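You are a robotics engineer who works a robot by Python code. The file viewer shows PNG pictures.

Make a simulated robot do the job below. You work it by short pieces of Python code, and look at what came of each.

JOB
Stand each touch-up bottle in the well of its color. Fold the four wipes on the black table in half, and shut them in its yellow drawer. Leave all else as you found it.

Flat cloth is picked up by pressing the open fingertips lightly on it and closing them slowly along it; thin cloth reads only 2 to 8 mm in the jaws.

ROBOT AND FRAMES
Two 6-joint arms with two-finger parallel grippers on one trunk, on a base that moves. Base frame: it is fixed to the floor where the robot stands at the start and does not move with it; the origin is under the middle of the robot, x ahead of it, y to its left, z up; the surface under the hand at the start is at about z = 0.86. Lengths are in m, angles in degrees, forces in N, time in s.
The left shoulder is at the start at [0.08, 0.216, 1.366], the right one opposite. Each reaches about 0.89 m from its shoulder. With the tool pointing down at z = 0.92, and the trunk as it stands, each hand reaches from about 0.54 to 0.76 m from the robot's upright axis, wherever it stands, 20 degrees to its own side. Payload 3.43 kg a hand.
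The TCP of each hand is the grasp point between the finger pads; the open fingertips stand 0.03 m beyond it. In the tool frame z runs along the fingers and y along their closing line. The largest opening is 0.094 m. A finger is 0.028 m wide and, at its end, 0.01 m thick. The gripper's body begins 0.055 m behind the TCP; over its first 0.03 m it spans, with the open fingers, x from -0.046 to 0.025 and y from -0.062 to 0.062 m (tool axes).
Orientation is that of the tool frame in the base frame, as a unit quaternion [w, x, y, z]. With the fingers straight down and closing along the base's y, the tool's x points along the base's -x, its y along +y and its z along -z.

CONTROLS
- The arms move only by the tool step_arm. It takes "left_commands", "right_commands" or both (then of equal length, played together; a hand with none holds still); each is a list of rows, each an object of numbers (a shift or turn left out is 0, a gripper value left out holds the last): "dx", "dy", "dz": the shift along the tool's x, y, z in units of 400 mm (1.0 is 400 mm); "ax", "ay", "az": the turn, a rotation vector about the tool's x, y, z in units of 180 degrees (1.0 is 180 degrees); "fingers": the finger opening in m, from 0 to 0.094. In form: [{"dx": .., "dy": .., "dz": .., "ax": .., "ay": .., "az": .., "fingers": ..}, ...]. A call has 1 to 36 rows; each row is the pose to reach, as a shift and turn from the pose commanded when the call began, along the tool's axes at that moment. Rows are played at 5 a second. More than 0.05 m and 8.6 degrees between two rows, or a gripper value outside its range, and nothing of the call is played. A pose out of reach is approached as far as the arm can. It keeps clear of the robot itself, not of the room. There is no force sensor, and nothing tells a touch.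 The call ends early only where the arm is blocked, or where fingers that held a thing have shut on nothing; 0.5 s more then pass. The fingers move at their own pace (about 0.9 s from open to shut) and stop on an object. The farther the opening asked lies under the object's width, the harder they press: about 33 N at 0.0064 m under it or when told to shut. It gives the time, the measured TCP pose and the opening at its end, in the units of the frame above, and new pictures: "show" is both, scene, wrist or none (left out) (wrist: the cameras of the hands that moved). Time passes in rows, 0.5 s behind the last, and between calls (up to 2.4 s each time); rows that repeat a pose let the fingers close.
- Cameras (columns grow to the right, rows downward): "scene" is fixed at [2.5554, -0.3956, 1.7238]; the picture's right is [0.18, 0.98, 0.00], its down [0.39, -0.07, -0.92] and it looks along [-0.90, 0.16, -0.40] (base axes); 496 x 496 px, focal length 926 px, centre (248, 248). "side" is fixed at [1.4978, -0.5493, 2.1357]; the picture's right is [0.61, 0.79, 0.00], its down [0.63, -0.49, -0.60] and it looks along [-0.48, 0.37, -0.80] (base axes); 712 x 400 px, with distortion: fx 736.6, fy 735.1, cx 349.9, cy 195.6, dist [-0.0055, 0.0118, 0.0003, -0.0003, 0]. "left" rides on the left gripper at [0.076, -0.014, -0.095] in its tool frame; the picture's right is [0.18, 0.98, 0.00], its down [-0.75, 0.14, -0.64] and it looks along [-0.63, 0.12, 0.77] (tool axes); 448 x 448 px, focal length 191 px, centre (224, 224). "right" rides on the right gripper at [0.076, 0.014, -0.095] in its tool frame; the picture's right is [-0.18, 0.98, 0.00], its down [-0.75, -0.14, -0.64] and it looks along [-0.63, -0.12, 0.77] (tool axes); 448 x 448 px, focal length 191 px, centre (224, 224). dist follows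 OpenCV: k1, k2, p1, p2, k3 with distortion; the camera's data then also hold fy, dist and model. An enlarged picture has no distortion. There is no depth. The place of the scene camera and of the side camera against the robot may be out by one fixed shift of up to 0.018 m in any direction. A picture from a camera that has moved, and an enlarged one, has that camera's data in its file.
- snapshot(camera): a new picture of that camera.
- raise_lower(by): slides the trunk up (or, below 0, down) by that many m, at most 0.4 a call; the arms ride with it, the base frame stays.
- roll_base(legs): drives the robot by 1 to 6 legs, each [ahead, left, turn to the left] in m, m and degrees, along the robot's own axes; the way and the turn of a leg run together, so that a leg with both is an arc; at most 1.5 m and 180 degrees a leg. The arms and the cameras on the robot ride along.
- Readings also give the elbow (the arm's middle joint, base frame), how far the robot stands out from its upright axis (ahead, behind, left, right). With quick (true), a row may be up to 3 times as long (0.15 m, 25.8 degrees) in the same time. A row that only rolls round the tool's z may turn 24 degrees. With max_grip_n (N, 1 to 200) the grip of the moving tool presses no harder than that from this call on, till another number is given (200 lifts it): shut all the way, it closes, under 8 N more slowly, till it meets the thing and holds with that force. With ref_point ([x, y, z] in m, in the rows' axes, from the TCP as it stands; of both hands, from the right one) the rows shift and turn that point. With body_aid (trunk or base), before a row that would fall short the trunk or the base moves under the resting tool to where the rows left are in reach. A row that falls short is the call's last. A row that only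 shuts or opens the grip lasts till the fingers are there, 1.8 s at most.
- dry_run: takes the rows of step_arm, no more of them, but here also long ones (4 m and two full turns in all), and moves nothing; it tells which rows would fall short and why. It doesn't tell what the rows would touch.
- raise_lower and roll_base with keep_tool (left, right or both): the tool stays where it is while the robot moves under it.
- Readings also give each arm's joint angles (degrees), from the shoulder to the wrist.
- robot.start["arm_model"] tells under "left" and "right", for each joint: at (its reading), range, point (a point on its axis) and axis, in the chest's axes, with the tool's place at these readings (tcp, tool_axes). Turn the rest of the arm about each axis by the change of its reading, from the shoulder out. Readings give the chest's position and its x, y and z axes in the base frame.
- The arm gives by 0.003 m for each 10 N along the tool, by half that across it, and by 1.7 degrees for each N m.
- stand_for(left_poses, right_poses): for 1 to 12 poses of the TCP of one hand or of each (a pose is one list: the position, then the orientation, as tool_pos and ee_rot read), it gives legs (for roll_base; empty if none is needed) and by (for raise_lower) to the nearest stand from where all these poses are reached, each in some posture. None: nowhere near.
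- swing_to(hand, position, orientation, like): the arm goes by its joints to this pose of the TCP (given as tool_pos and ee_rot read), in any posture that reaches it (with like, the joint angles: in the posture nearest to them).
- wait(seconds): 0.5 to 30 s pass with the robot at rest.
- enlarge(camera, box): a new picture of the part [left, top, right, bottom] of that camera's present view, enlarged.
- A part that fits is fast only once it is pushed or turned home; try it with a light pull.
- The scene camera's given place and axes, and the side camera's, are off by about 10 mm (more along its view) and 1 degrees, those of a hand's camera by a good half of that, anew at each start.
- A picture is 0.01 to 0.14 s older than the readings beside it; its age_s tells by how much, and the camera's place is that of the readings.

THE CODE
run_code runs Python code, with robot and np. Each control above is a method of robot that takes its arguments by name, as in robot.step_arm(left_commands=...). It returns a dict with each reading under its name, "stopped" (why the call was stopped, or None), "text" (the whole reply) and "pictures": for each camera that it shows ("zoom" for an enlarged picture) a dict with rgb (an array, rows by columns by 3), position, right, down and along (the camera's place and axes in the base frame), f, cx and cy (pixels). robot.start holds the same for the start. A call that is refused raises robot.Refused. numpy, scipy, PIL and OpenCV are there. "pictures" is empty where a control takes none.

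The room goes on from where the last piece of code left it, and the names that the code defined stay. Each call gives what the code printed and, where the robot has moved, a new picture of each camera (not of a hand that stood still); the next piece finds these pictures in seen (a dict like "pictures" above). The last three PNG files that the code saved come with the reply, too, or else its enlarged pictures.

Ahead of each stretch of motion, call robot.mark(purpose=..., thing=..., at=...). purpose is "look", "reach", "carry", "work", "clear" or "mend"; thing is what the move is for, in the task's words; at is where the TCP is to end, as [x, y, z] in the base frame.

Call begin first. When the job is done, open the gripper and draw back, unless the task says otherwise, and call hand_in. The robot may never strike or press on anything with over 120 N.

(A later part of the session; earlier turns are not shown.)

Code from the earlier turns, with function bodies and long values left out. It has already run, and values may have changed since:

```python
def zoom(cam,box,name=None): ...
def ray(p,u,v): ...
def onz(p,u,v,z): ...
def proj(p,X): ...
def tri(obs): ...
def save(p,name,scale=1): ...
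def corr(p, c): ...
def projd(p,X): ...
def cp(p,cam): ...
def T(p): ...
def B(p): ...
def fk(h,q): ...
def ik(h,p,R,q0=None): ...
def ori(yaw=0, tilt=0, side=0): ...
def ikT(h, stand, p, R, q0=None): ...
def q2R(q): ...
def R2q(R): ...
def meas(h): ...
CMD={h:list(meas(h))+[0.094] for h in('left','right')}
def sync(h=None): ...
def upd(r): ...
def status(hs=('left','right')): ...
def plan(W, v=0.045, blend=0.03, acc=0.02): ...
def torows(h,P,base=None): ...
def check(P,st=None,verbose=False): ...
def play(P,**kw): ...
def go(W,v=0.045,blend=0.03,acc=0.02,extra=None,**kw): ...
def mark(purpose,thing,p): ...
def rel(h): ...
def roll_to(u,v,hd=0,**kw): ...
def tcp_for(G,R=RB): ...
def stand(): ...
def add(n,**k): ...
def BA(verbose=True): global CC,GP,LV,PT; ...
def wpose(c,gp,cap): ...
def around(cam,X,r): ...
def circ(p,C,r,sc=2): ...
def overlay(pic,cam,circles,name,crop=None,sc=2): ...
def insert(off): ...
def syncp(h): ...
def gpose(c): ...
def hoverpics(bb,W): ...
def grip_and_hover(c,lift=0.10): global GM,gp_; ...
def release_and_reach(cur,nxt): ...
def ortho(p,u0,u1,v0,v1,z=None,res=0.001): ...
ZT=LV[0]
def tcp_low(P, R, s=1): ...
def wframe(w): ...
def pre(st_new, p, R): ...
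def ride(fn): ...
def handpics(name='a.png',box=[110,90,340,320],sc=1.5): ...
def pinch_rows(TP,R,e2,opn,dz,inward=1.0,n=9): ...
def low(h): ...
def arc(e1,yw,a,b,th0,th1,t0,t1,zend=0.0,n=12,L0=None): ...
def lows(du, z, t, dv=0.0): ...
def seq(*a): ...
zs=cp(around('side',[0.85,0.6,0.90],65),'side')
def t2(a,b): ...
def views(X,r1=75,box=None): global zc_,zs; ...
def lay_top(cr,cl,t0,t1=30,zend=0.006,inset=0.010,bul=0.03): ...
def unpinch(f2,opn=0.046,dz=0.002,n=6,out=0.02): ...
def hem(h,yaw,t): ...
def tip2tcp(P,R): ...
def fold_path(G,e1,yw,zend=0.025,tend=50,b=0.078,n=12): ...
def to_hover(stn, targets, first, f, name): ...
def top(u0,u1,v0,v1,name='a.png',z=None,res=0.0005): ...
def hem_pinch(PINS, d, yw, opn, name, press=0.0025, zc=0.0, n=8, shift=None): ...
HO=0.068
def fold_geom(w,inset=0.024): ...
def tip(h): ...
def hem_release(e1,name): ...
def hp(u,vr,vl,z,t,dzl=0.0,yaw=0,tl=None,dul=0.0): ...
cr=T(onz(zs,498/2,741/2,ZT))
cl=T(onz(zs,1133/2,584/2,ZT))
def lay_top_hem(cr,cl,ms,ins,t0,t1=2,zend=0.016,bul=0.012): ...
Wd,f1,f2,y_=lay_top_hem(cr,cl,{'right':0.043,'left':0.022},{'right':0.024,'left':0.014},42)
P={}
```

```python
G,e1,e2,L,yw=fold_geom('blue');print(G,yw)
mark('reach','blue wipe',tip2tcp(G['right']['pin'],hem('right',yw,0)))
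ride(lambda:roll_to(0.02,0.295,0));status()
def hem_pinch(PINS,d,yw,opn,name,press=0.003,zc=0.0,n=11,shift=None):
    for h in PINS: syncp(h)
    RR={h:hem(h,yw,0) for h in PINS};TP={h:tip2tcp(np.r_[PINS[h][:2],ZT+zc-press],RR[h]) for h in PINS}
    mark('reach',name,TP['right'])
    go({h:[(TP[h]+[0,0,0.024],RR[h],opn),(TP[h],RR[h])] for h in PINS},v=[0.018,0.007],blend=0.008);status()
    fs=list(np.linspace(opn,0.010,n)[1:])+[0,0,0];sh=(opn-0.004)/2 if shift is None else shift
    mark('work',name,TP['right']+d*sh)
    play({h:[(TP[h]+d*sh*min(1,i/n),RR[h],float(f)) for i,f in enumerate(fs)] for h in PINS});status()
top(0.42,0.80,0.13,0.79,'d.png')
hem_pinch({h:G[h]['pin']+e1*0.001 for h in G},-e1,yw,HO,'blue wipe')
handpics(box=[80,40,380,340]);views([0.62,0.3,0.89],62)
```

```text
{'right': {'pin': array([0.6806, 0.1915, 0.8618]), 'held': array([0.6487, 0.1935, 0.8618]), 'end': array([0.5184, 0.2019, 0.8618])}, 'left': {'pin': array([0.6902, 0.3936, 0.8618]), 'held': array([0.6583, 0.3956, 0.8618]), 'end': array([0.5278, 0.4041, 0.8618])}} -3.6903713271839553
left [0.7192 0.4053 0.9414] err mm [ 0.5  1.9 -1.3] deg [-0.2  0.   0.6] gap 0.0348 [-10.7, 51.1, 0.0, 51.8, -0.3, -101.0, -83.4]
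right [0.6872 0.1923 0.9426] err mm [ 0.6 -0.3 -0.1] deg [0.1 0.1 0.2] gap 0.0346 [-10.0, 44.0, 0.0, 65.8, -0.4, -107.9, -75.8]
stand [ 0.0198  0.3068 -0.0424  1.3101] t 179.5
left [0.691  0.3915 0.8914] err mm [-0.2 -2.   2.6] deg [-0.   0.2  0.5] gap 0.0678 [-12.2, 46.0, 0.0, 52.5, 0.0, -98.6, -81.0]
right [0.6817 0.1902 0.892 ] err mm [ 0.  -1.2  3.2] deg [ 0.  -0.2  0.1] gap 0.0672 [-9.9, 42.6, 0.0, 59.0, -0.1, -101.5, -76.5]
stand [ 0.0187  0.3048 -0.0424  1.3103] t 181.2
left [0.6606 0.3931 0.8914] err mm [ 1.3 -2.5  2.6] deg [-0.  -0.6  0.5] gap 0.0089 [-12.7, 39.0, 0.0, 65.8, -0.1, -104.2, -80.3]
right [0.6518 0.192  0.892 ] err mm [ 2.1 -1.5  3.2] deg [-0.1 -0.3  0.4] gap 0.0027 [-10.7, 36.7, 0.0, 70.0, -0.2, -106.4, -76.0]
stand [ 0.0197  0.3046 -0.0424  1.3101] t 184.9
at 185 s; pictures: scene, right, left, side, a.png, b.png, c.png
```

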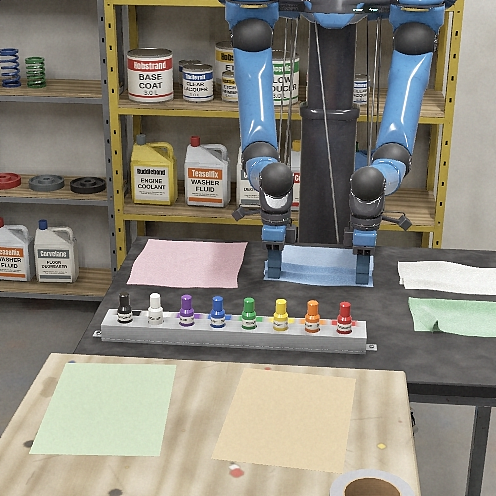

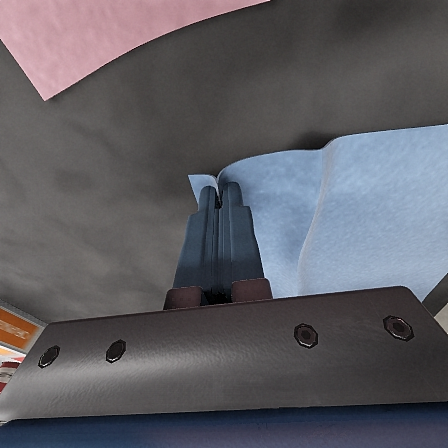

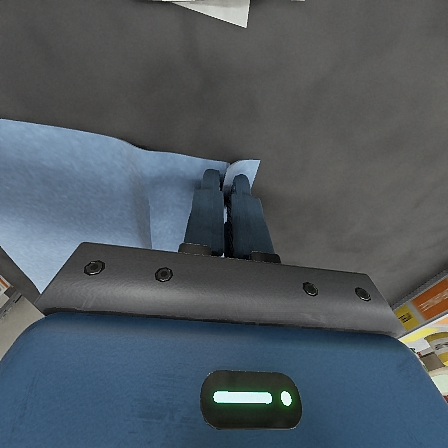

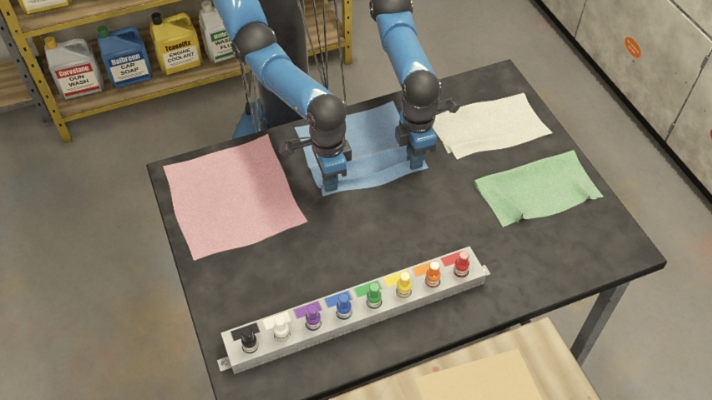

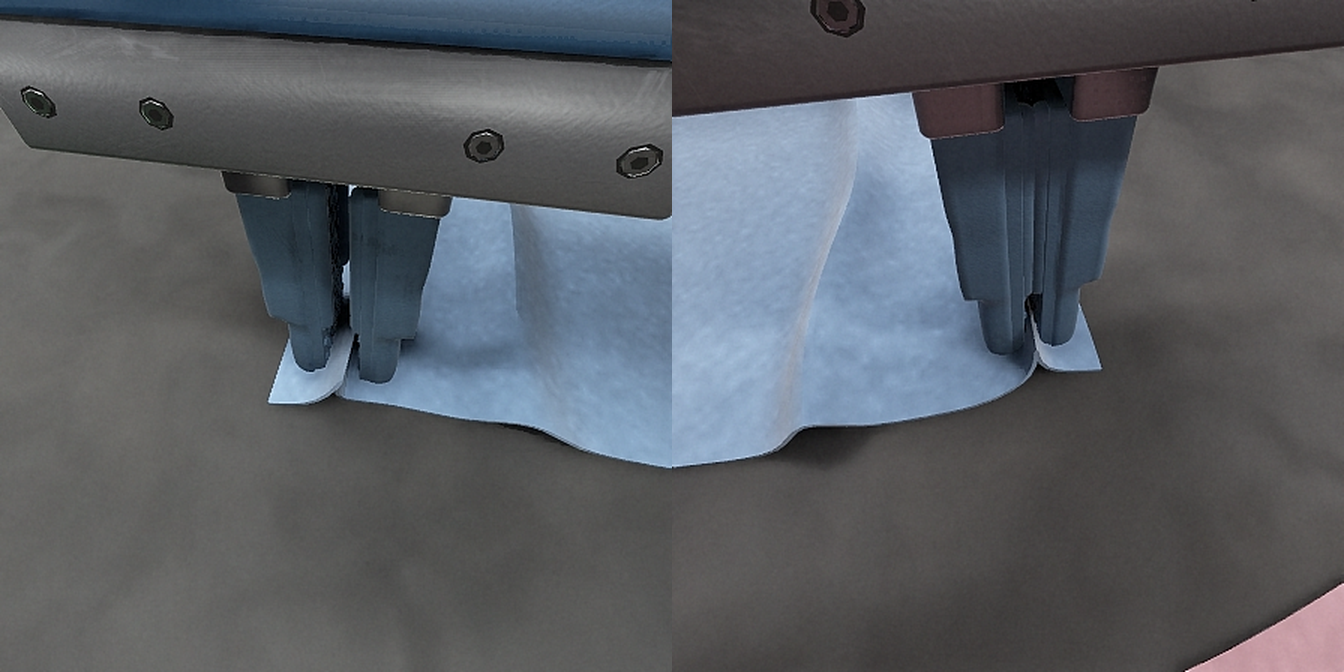

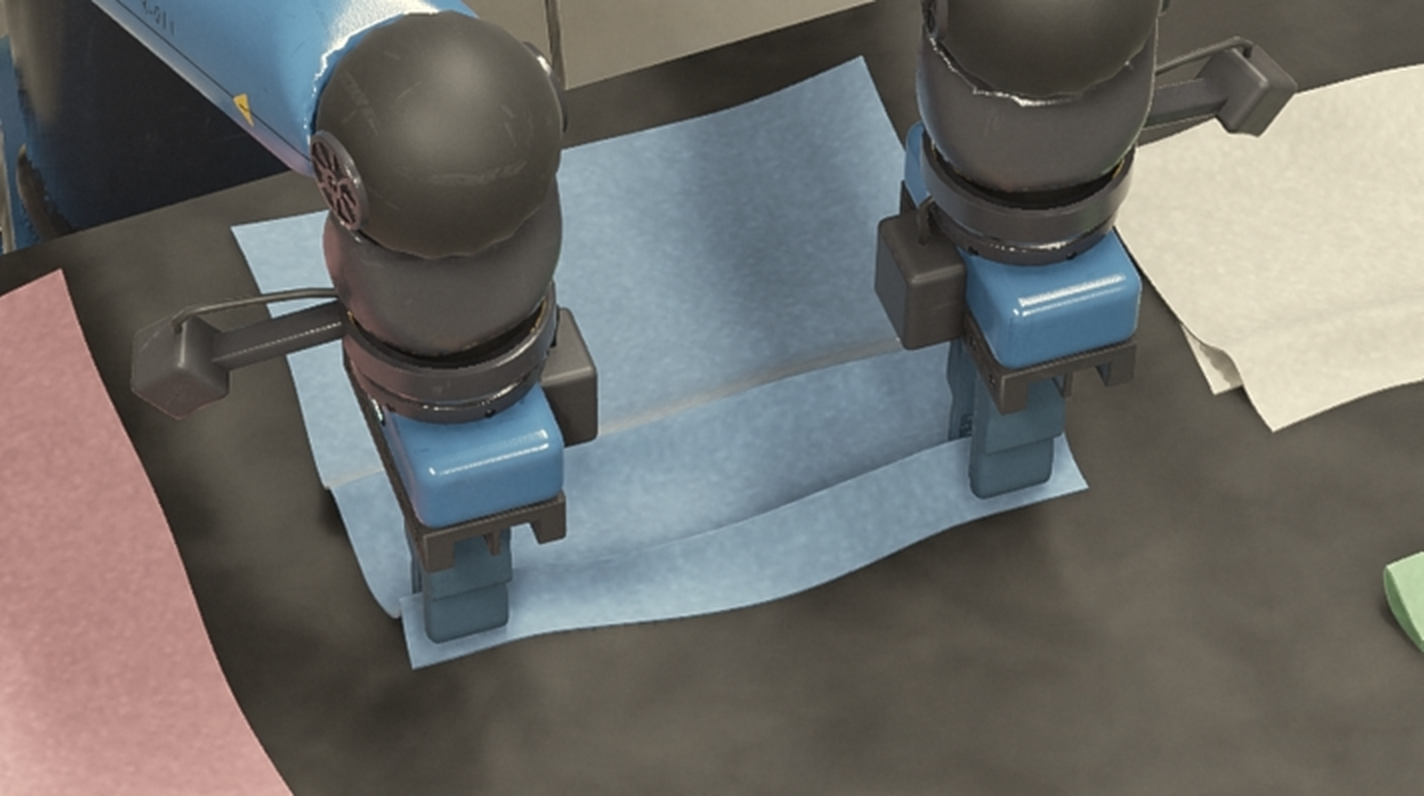

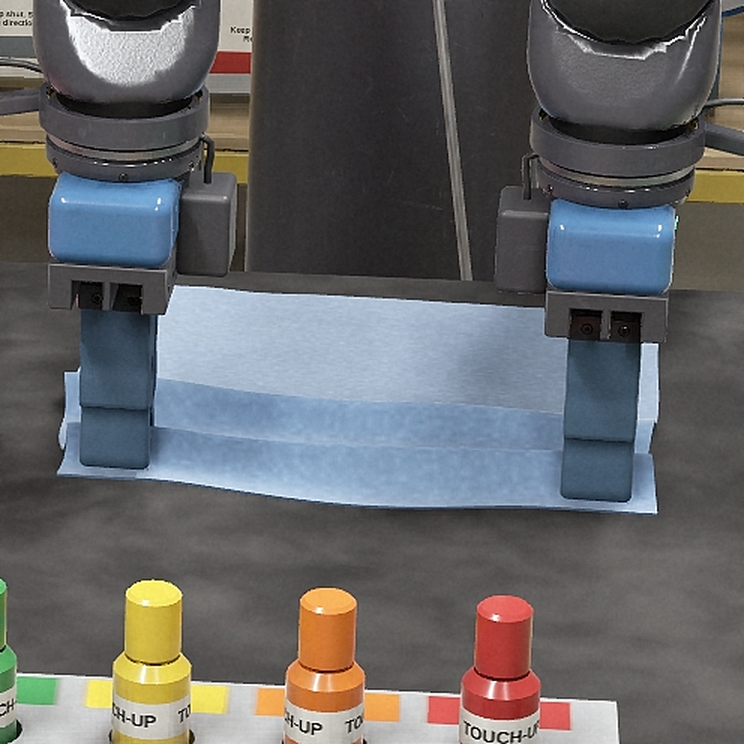

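```python
play({h:[(CMD[h][0]+[0,0,z],CMD[h][1],0.0) for z in (0.003,0.004,0.005)] for h in G});status();handpics(box=[120,100,320,300])
```

```text
left [0.6597 0.3932 0.8935] err mm [ 0.4 -2.3 -0.3] deg [-0.1  0.1  0.5] gap 0.0027 [-12.7, 39.2, 0.0, 65.7, 0.1, -105.0, -80.4]
right [0.6493 0.1925 0.8942] err mm [-0.4 -0.9  0.4] deg [-0.1  0.2  0.3] gap 0.0027 [-10.7, 36.6, 0.0, 70.5, 0.0, -107.4, -75.9]
stand [ 0.02    0.3046 -0.0424  1.3101] t 186.7
at 187 s; pictures: scene, left, side, a.png
```

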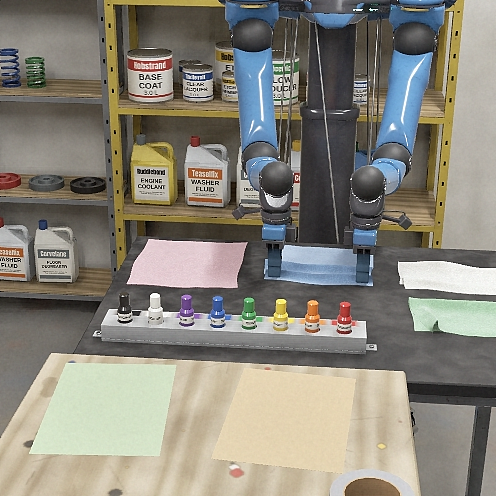

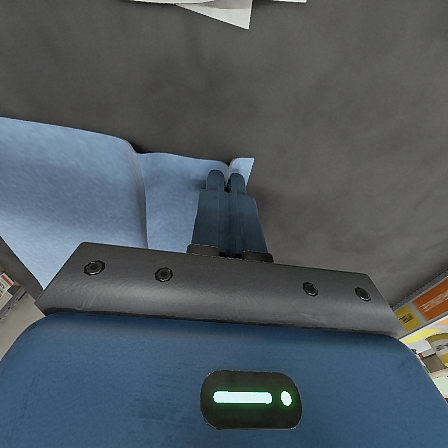

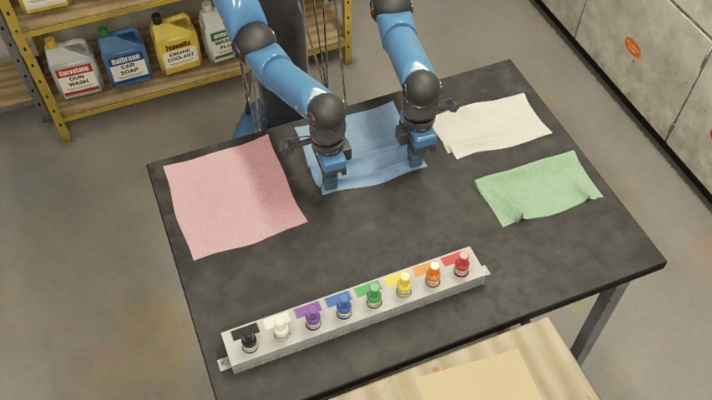

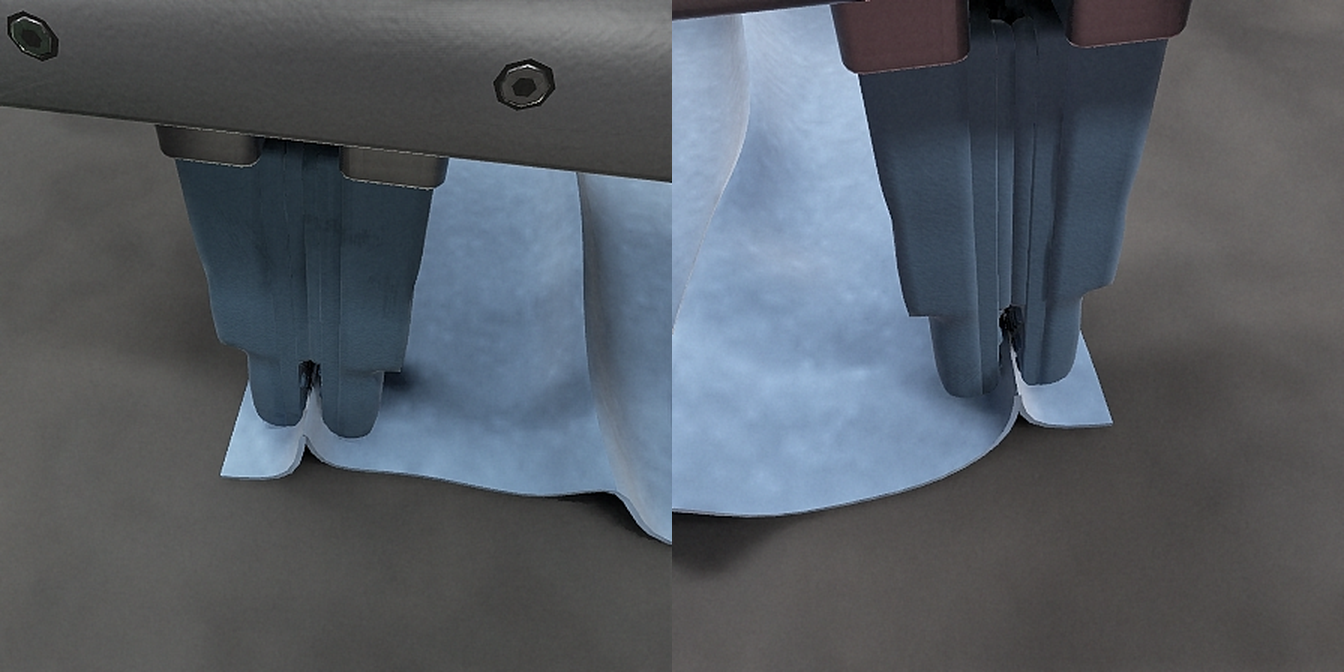

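```python
for h in G: syncp(h)
vr,vl=tip('right')[1],tip('left')[1]
Wd=seq(hp(0.655,vr,vl,0.08,16,yaw=-2,dul=0.005),hp(0.66,vr,vl,0.17,30),hp(0.665,vr,vl,0.245,40))
P=plan(Wd,v=[0.03,0.03,0.02],blend=0.05,acc=0.01);assert check(P,verbose=True)
mark('work','blue wipe',Wd['right'][-1][0]);play(P);status()
views([0.65,0.3,0.97],75)
```

```text
right rows 12 worst 0.0 min [ -14.   31.    0.   73.  -10. -110.  -82.] max [ -11.   36.    0.  115.   -0. -108.  -76.] elbow z 1.018
left rows 12 worst 0.0 min [ -17.   32.    0.   68.  -12. -110.  -81.] max [ -13.   38.    0.  114.   -0. -105.  -79.] elbow z 1.021
left [0.6454 0.393  1.1305] err mm [-0.3 -0.3  0.8] deg [-0.1  0.1  0.4] gap 0.0027 [-17.1, 35.1, 0.0, 114.0, -11.8, -110.2, -80.5]
right [0.6453 0.1918 1.1298] err mm [-0.4 -0.7  0.1] deg [-0.  0.  0.] gap 0.0027 [-14.0, 34.3, 0.0, 115.5, -9.5, -110.4, -82.7]
stand [ 0.0197  0.3046 -0.0424  1.3101] t 189.5
at 190 s; pictures: scene, right, left, side, b.png, c.png
```

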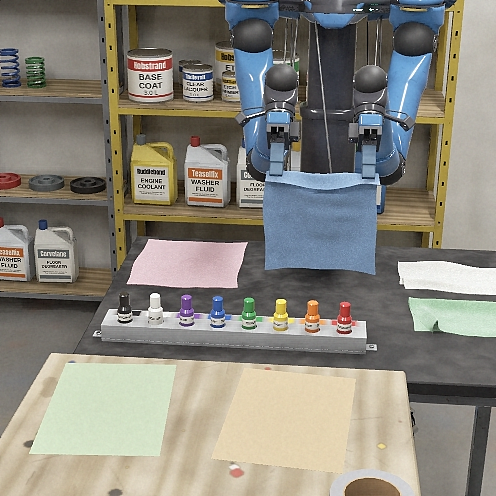

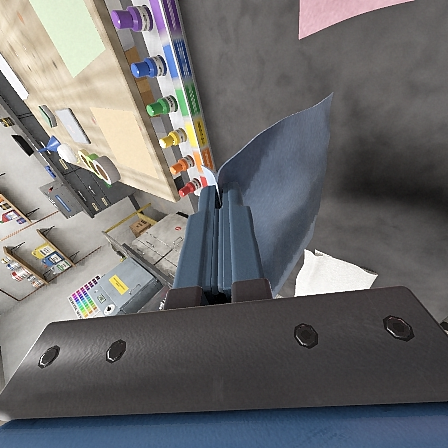

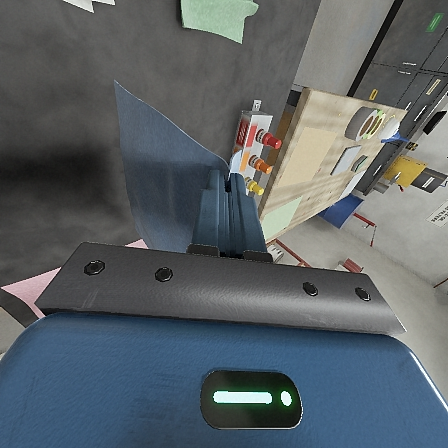

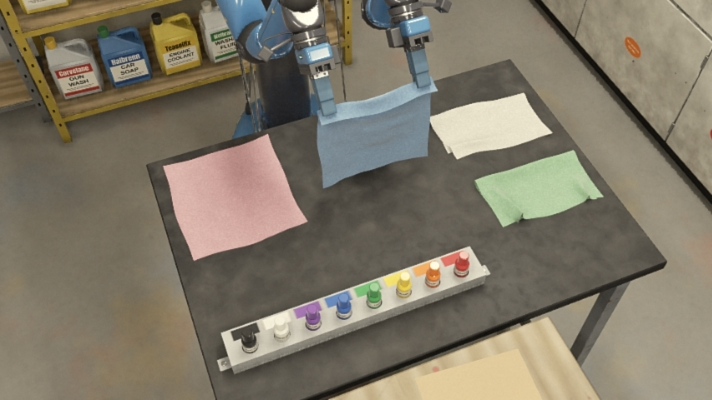

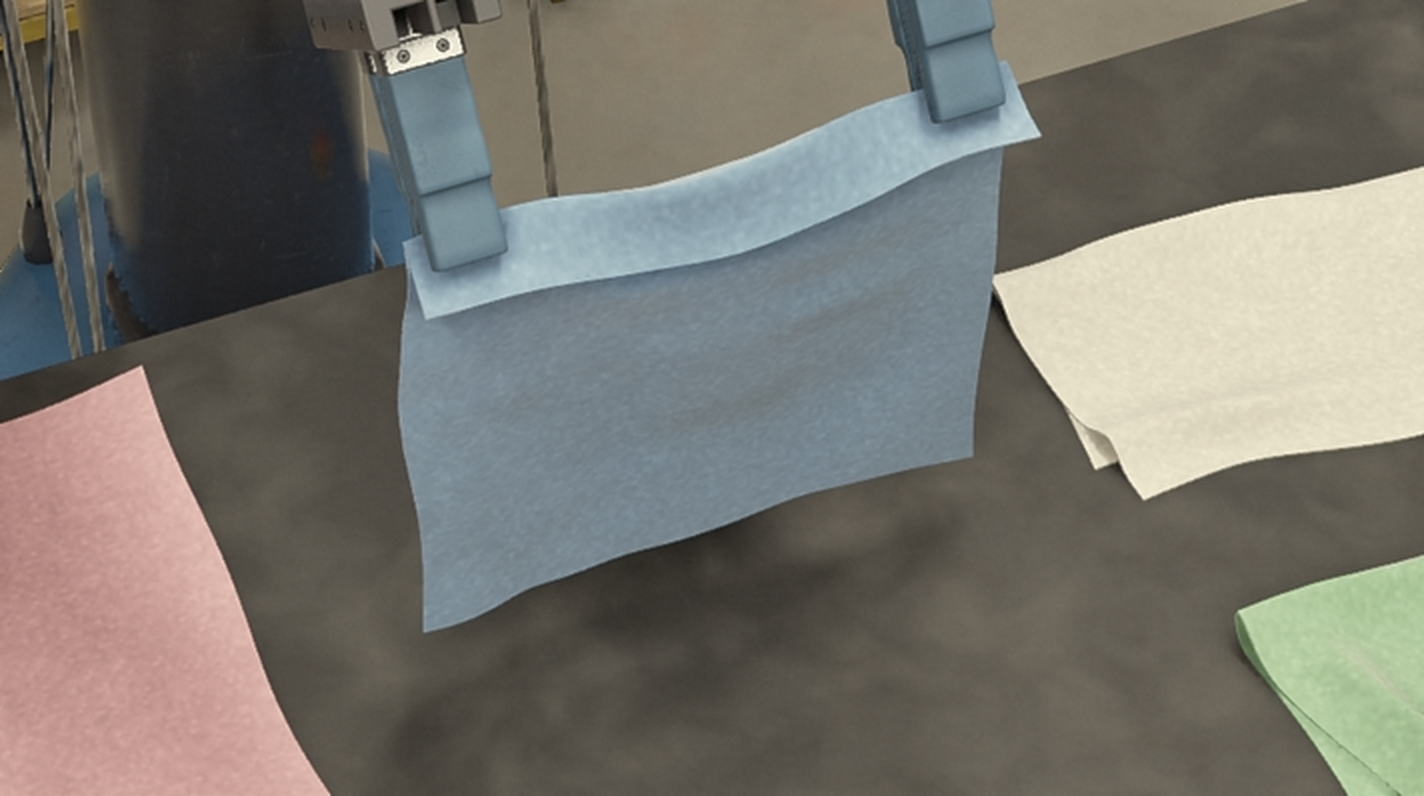

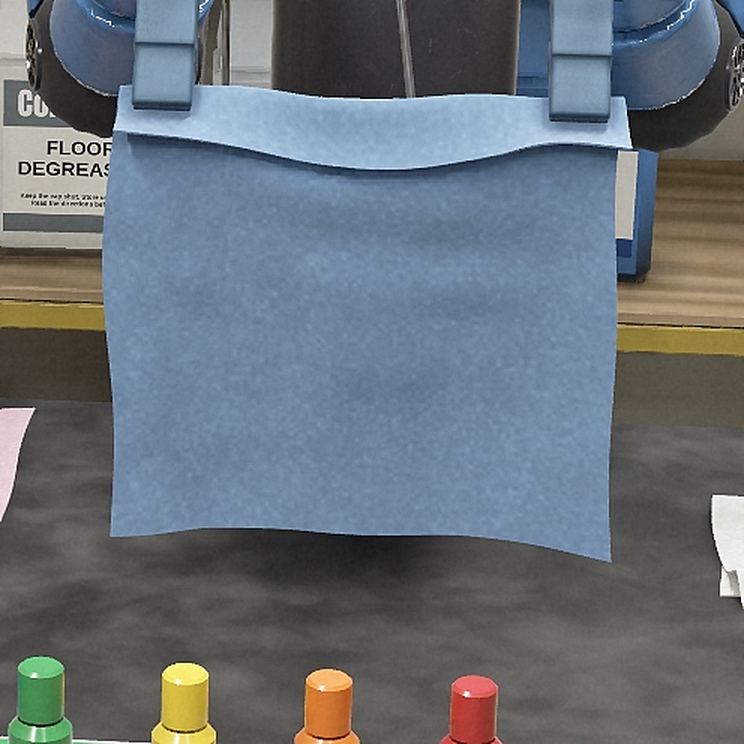

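```python
Xr,e_=t2((424,632),(111,537));Xl,e2_=t2((972,456),(611,561));print(Xr,e_,Xl,e2_)
zc0=0.245-min(Xr[2],Xl[2]);print(zc0)
Wd=seq(hp(0.662,vr,vl,zc0+0.001,40),hp(0.514,vr,vl,zc0-0.142,42))
P=plan(Wd,v=0.022,blend=0.01,acc=0.01);assert check(P,verbose=True)
mark('work','blue wipe',Wd['right'][-1][0]);play(P);status()
views([0.58,0.3,0.91],65);handpics(box=[0,0,448,448])
```

```text
[0.6471 0.1713 0.012 ] [0.0021 0.0021] [0.6425 0.4248 0.0087] [0.002 0.002]
0.23633589364425034
right rows 12 worst 0.0 min [ -22.   -3.    0.  116.  -14. -110.  -82.] max [-14.  33.   0. 135. -10. -92. -74.] elbow z 0.946
left rows 12 worst 0.0 min [ -26.   -2.    0.  115.  -17. -109.  -81.] max [-17.  34.   0. 134. -12. -93. -71.] elbow z 0.947
left [0.4936 0.392  0.9788] err mm [-0.4 -1.3  0.4] deg [0.1 0.1 0.4] gap 0.0027 [-26.7, -1.6, 0.0, 133.6, -17.8, -93.2, -70.2]
right [0.4936 0.1912 0.978 ] err mm [-0.3 -1.3 -0.4] deg [0.1 0.  0.1] gap 0.0027 [-21.7, -3.4, 0.0, 135.3, -14.1, -91.8, -74.1]
stand [ 0.0197  0.3046 -0.0424  1.3101] t 193.6
at 195 s; pictures: scene, right, left, side, b.png, c.png, a.png
```

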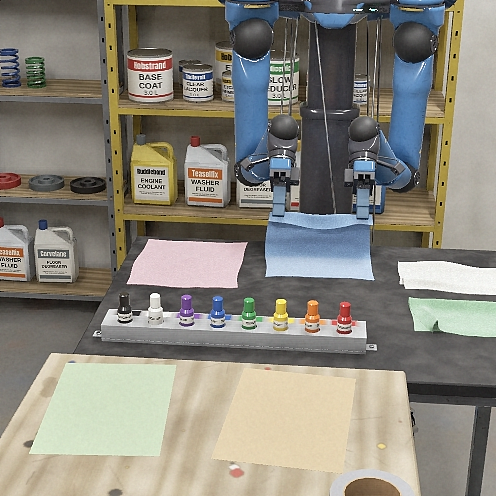

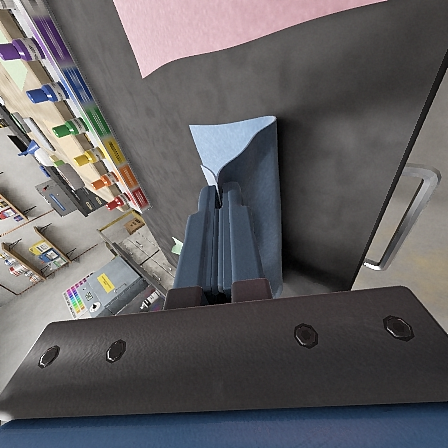

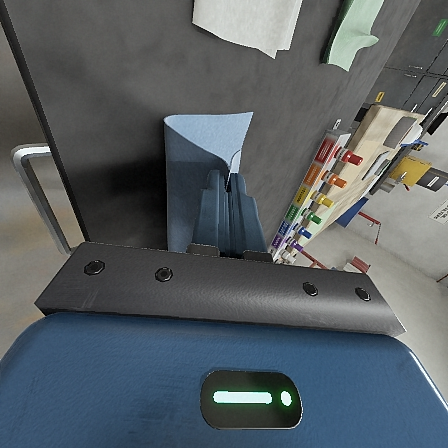

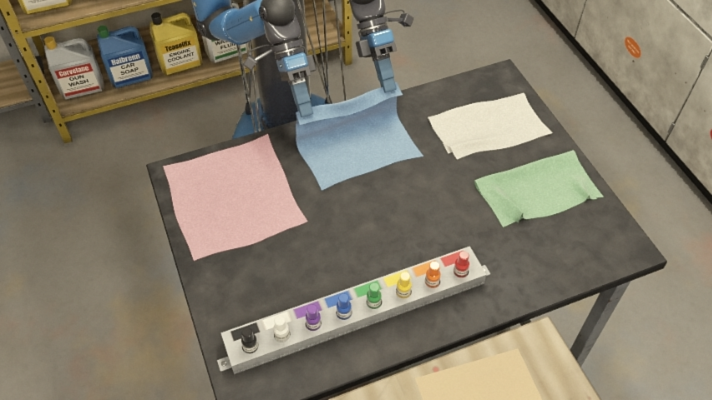

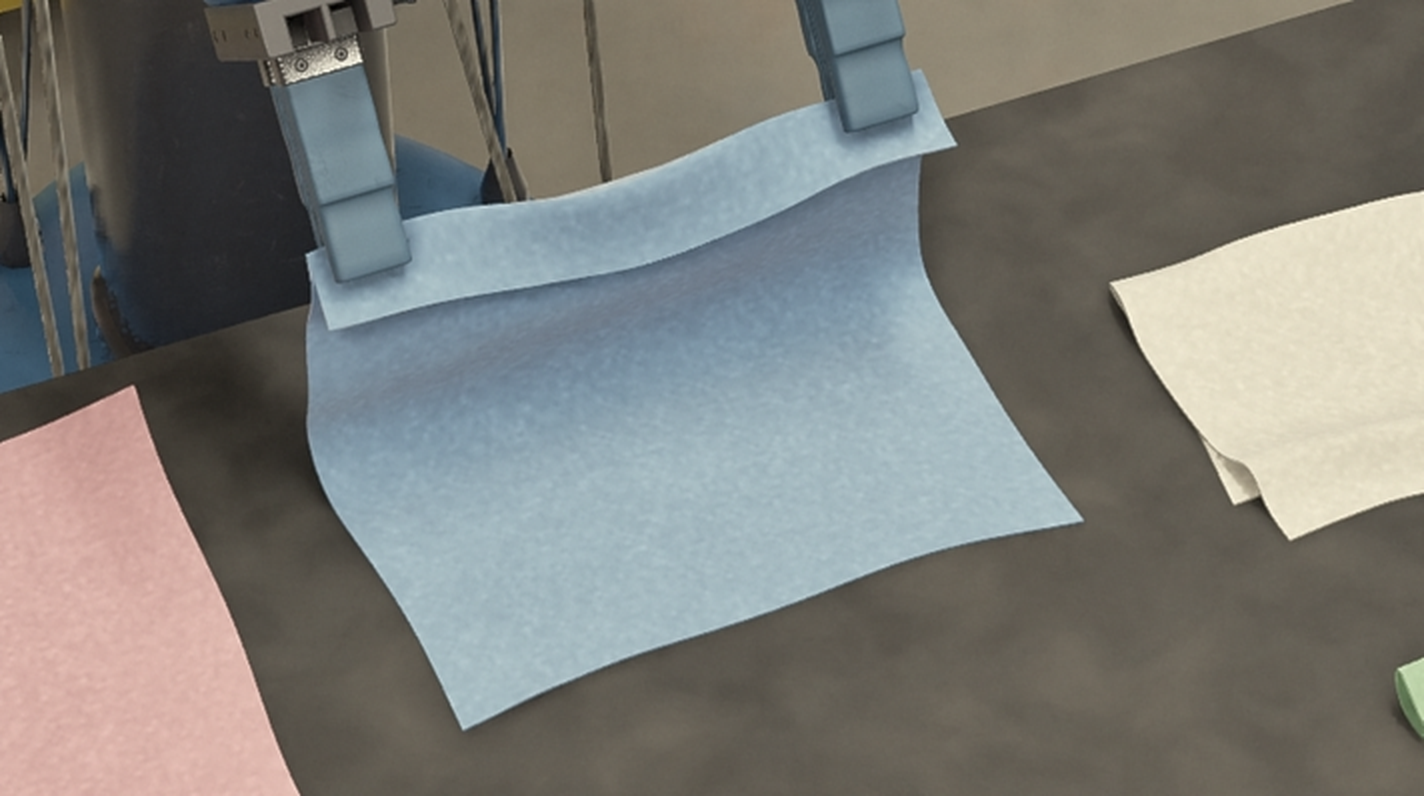

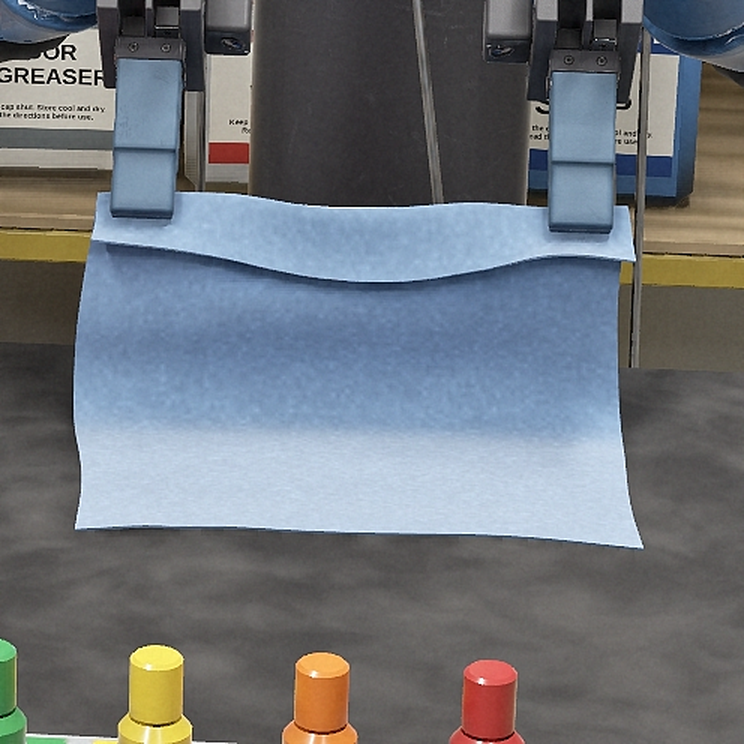

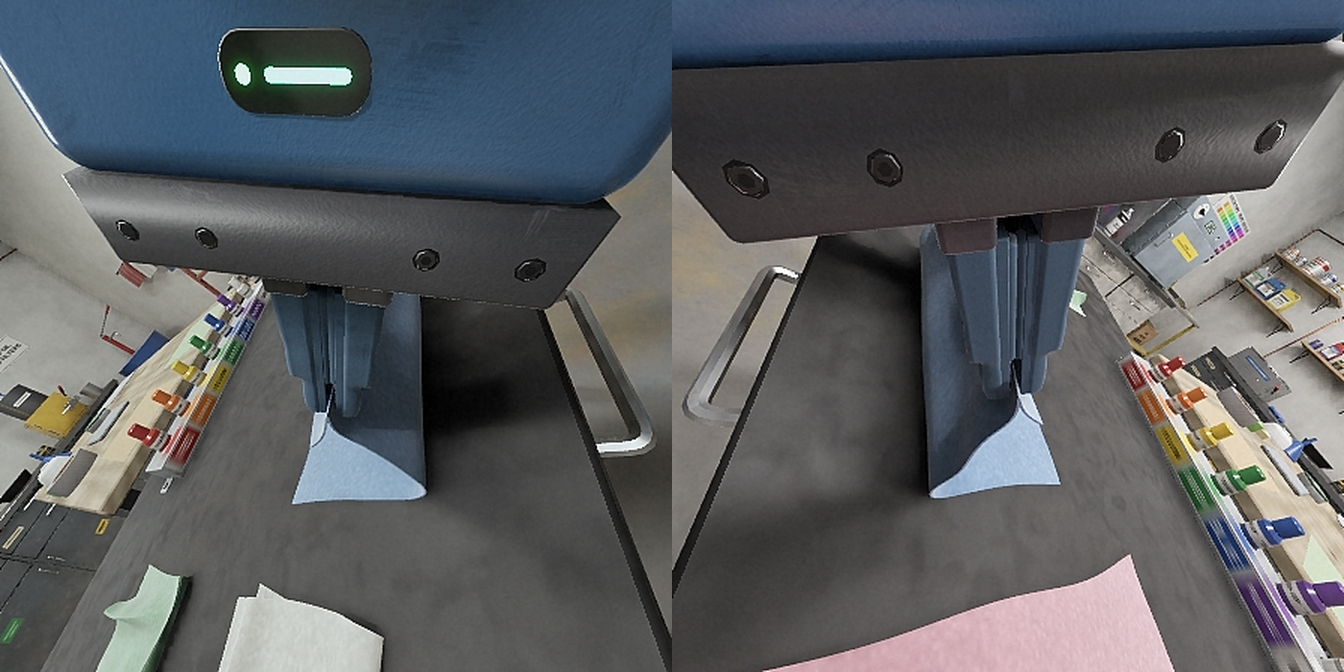

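```python
HL=zoom('left',[0,120,140,260]);HR=zoom('right',[318,150,448,280])
cr=T(onz(zs,464/2,730/2,ZT));cl=T(onz(zs,1083/2,520/2,ZT));print(cr,cl)
ins={'right':0.020,'left':0.028};tot=np.linalg.norm(cl-cr)-(vl-vr);ins={h:ins[h]*tot/0.048 for h in ins};print(ins)
Wd,f1,f2,y_=lay_top_hem(cr,cl,{'right':0.044,'left':0.044},ins,42,t1=4,zend=0.02,bul=0.008);print(y_,Wd['right'][-1][0],Wd['left'][-1][0])
P=plan(Wd,v=0.02,blend=0.015,acc=0.01);assert check(P,verbose=True)
mark('work','blue wipe',Wd['right'][-1][0]);play(P);status()
views([0.58,0.3,0.89],60);handpics(box=[40,0,400,360])
```

```text
[0.6538 0.1718 0.8618] [0.6473 0.4213 0.8618]
{'right': np.float64(0.020359434117258404), 'left': np.float64(0.028503207764161768)}
1.4851831242269615 [0.6072 0.191  0.9117] [0.602  0.3917 0.9117]
right rows 13 worst 0.0 min [ -21.   -2.    0.   88.  -14. -112.  -80.] max [-12.  28.   0. 134.  -1. -93. -74.] elbow z 0.947
left rows 13 worst 0.0 min [ -26.   -1.    0.   88.  -16. -113.  -74.] max [-15.  28.   0. 132.  -1. -94. -71.] elbow z 0.948
left [0.6017 0.3912 0.9121] err mm [-0.3 -0.4  0.4] deg [-0.1  0.1  0.6] gap 0.0027 [-14.8, 28.2, 0.0, 88.3, -1.2, -112.7, -73.6]
right [0.6067 0.1906 0.9114] err mm [-0.5 -0.4 -0.3] deg [-0.1  0.1  0.1] gap 0.0027 [-11.7, 28.0, 0.0, 88.5, -0.9, -112.7, -80.3]
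stand [ 0.0199  0.3046 -0.0424  1.3101] t 201.2
at 201 s; pictures: scene, right, left, side, b.png, c.png, a.png
```

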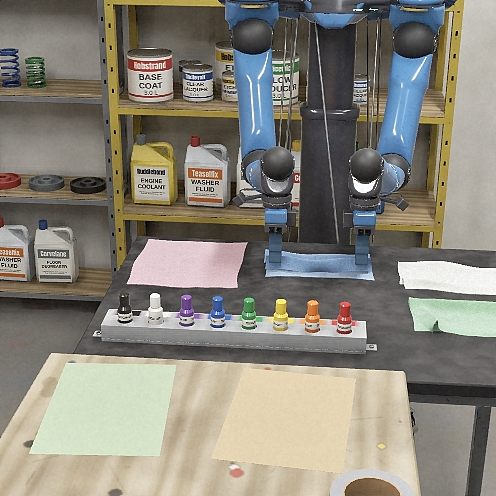

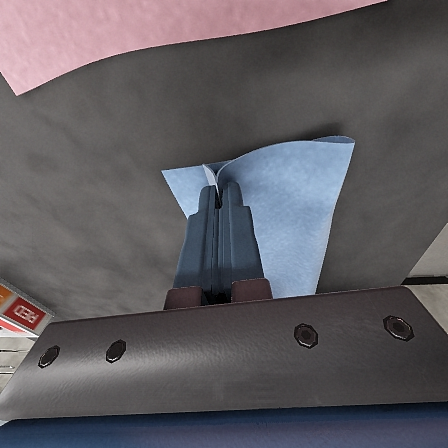

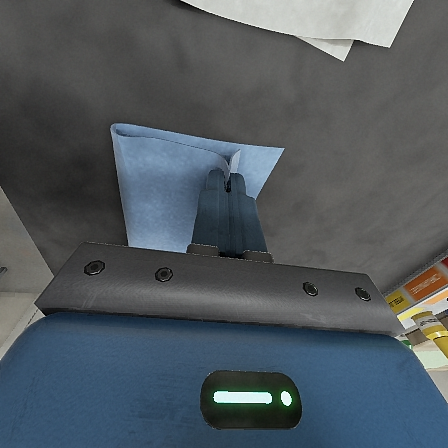

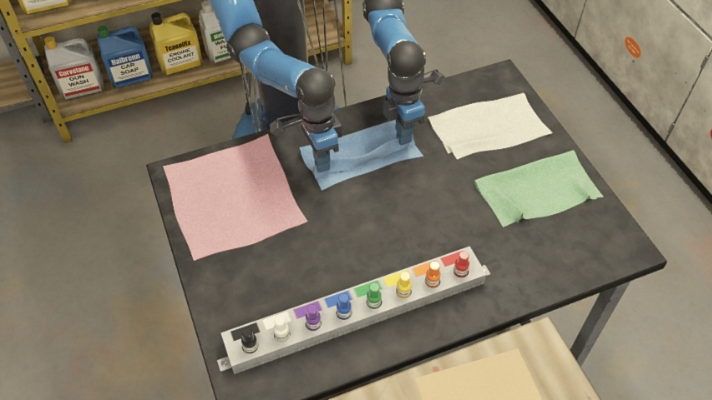

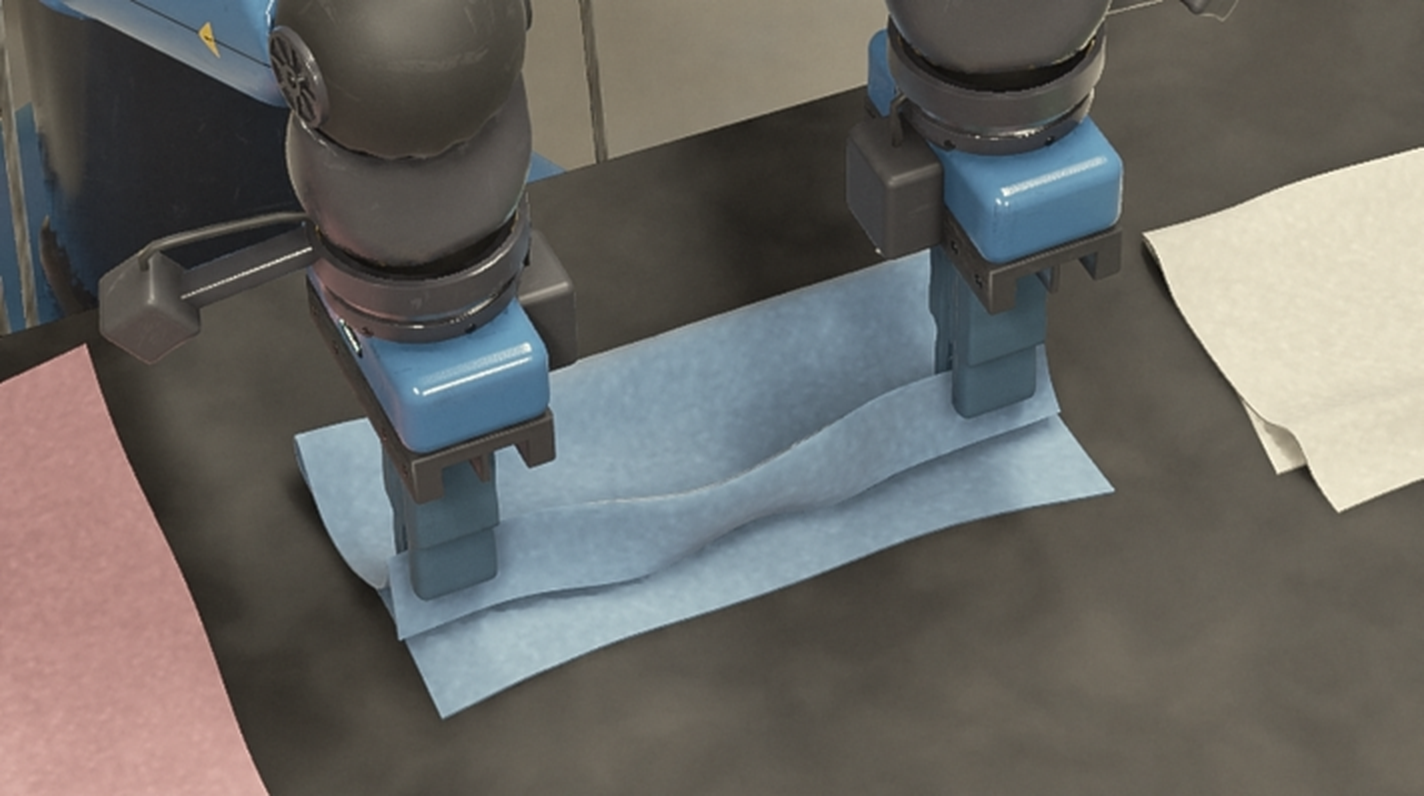

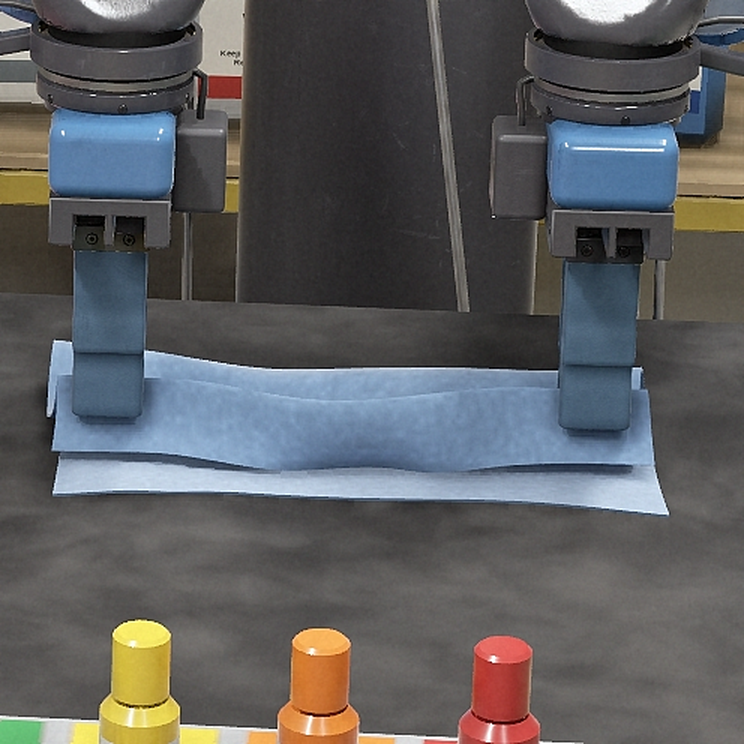

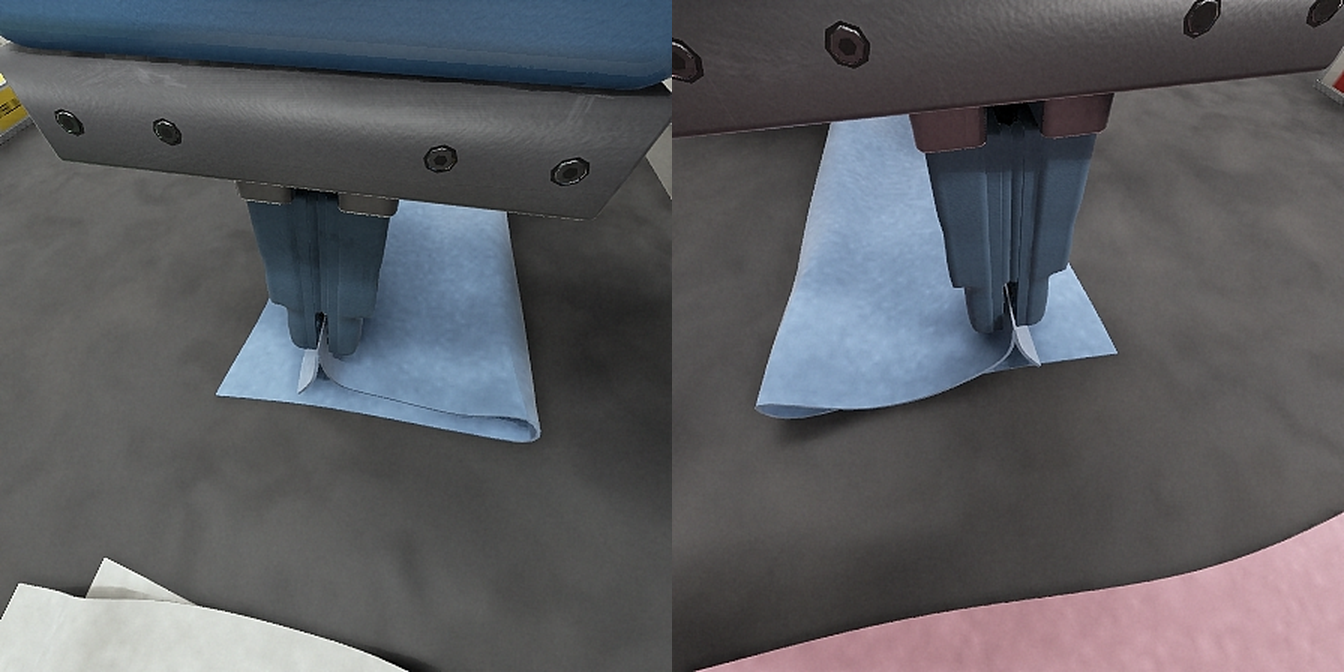

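```python
print('crease r',t2((295,436),(52,340)),T(onz(cp(seen['left'],'left'),111,128,ZT+0.008)),'flap',t2((399,639),(52,451)),t2((1058,412),(655,464)))
def edge_release(f1,fw,name,up=0.008):
    P={}
    for h in('right','left'):
        p,R,_=CMD[h]
        P[h]=[(p+f1*a+[0,0,b],R,f) for a,b,f in((fw*.3,up*.8,0.0),(fw,up,0.0),(fw,up,0.035),(fw+0.004,up-0.003,0.035),(fw+0.012,-0.002,0.035),(fw+0.024,-0.005,0.035),(fw+0.036,-0.004,0.035),(fw+0.046,0.003,0.035),(fw+0.05,0.018,0.035),(fw+0.05,0.032,0.035))]
    assert check(P,verbose=True)
    mark('clear',name,P['right'][-1][0]);play(P);status()
edge_release(f1,0.010,'blue wipe')
views([0.58,0.3,0.89],60);handpics(box=[40,0,400,360])
```

```text
crease r (array([0.5333, 0.1627, 0.018 ]), array([0.0002, 0.0002])) [0.5254 0.4139 0.8698] flap (array([0.6197, 0.1688, 0.0041]), array([0.0001, 0.0001])) (array([0.612 , 0.4164, 0.0062]), array([0.0005, 0.0005]))
right rows 10 worst 0.0 min [ -12.   29.    0.   73.   -1. -113.  -81.] max [ -11.   39.    0.   88.   -1. -106.  -80.] elbow z 1.011
left rows 10 worst 0.0 min [ -15.   29.    0.   73.   -1. -113.  -76.] max [ -13.   39.    0.   88.   -1. -106.  -74.] elbow z 1.011
left [0.6618 0.3934 0.9441] err mm [-0.2  0.2  0.4] deg [-0.1 -0.2  0.6] gap 0.0346 [-13.0, 39.1, 0.0, 75.1, -1.1, -110.3, -75.3]
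right [0.6664 0.1926 0.9439] err mm [-0.8  0.1  0.2] deg [-0.1 -0.   0.1] gap 0.0348 [-10.7, 39.1, 0.0, 75.1, -0.8, -110.2, -81.3]
stand [ 0.0197  0.3046 -0.0424  1.3101] t 204.6
at 205 s; pictures: scene, right, left, side, b.png, c.png, a.png
```

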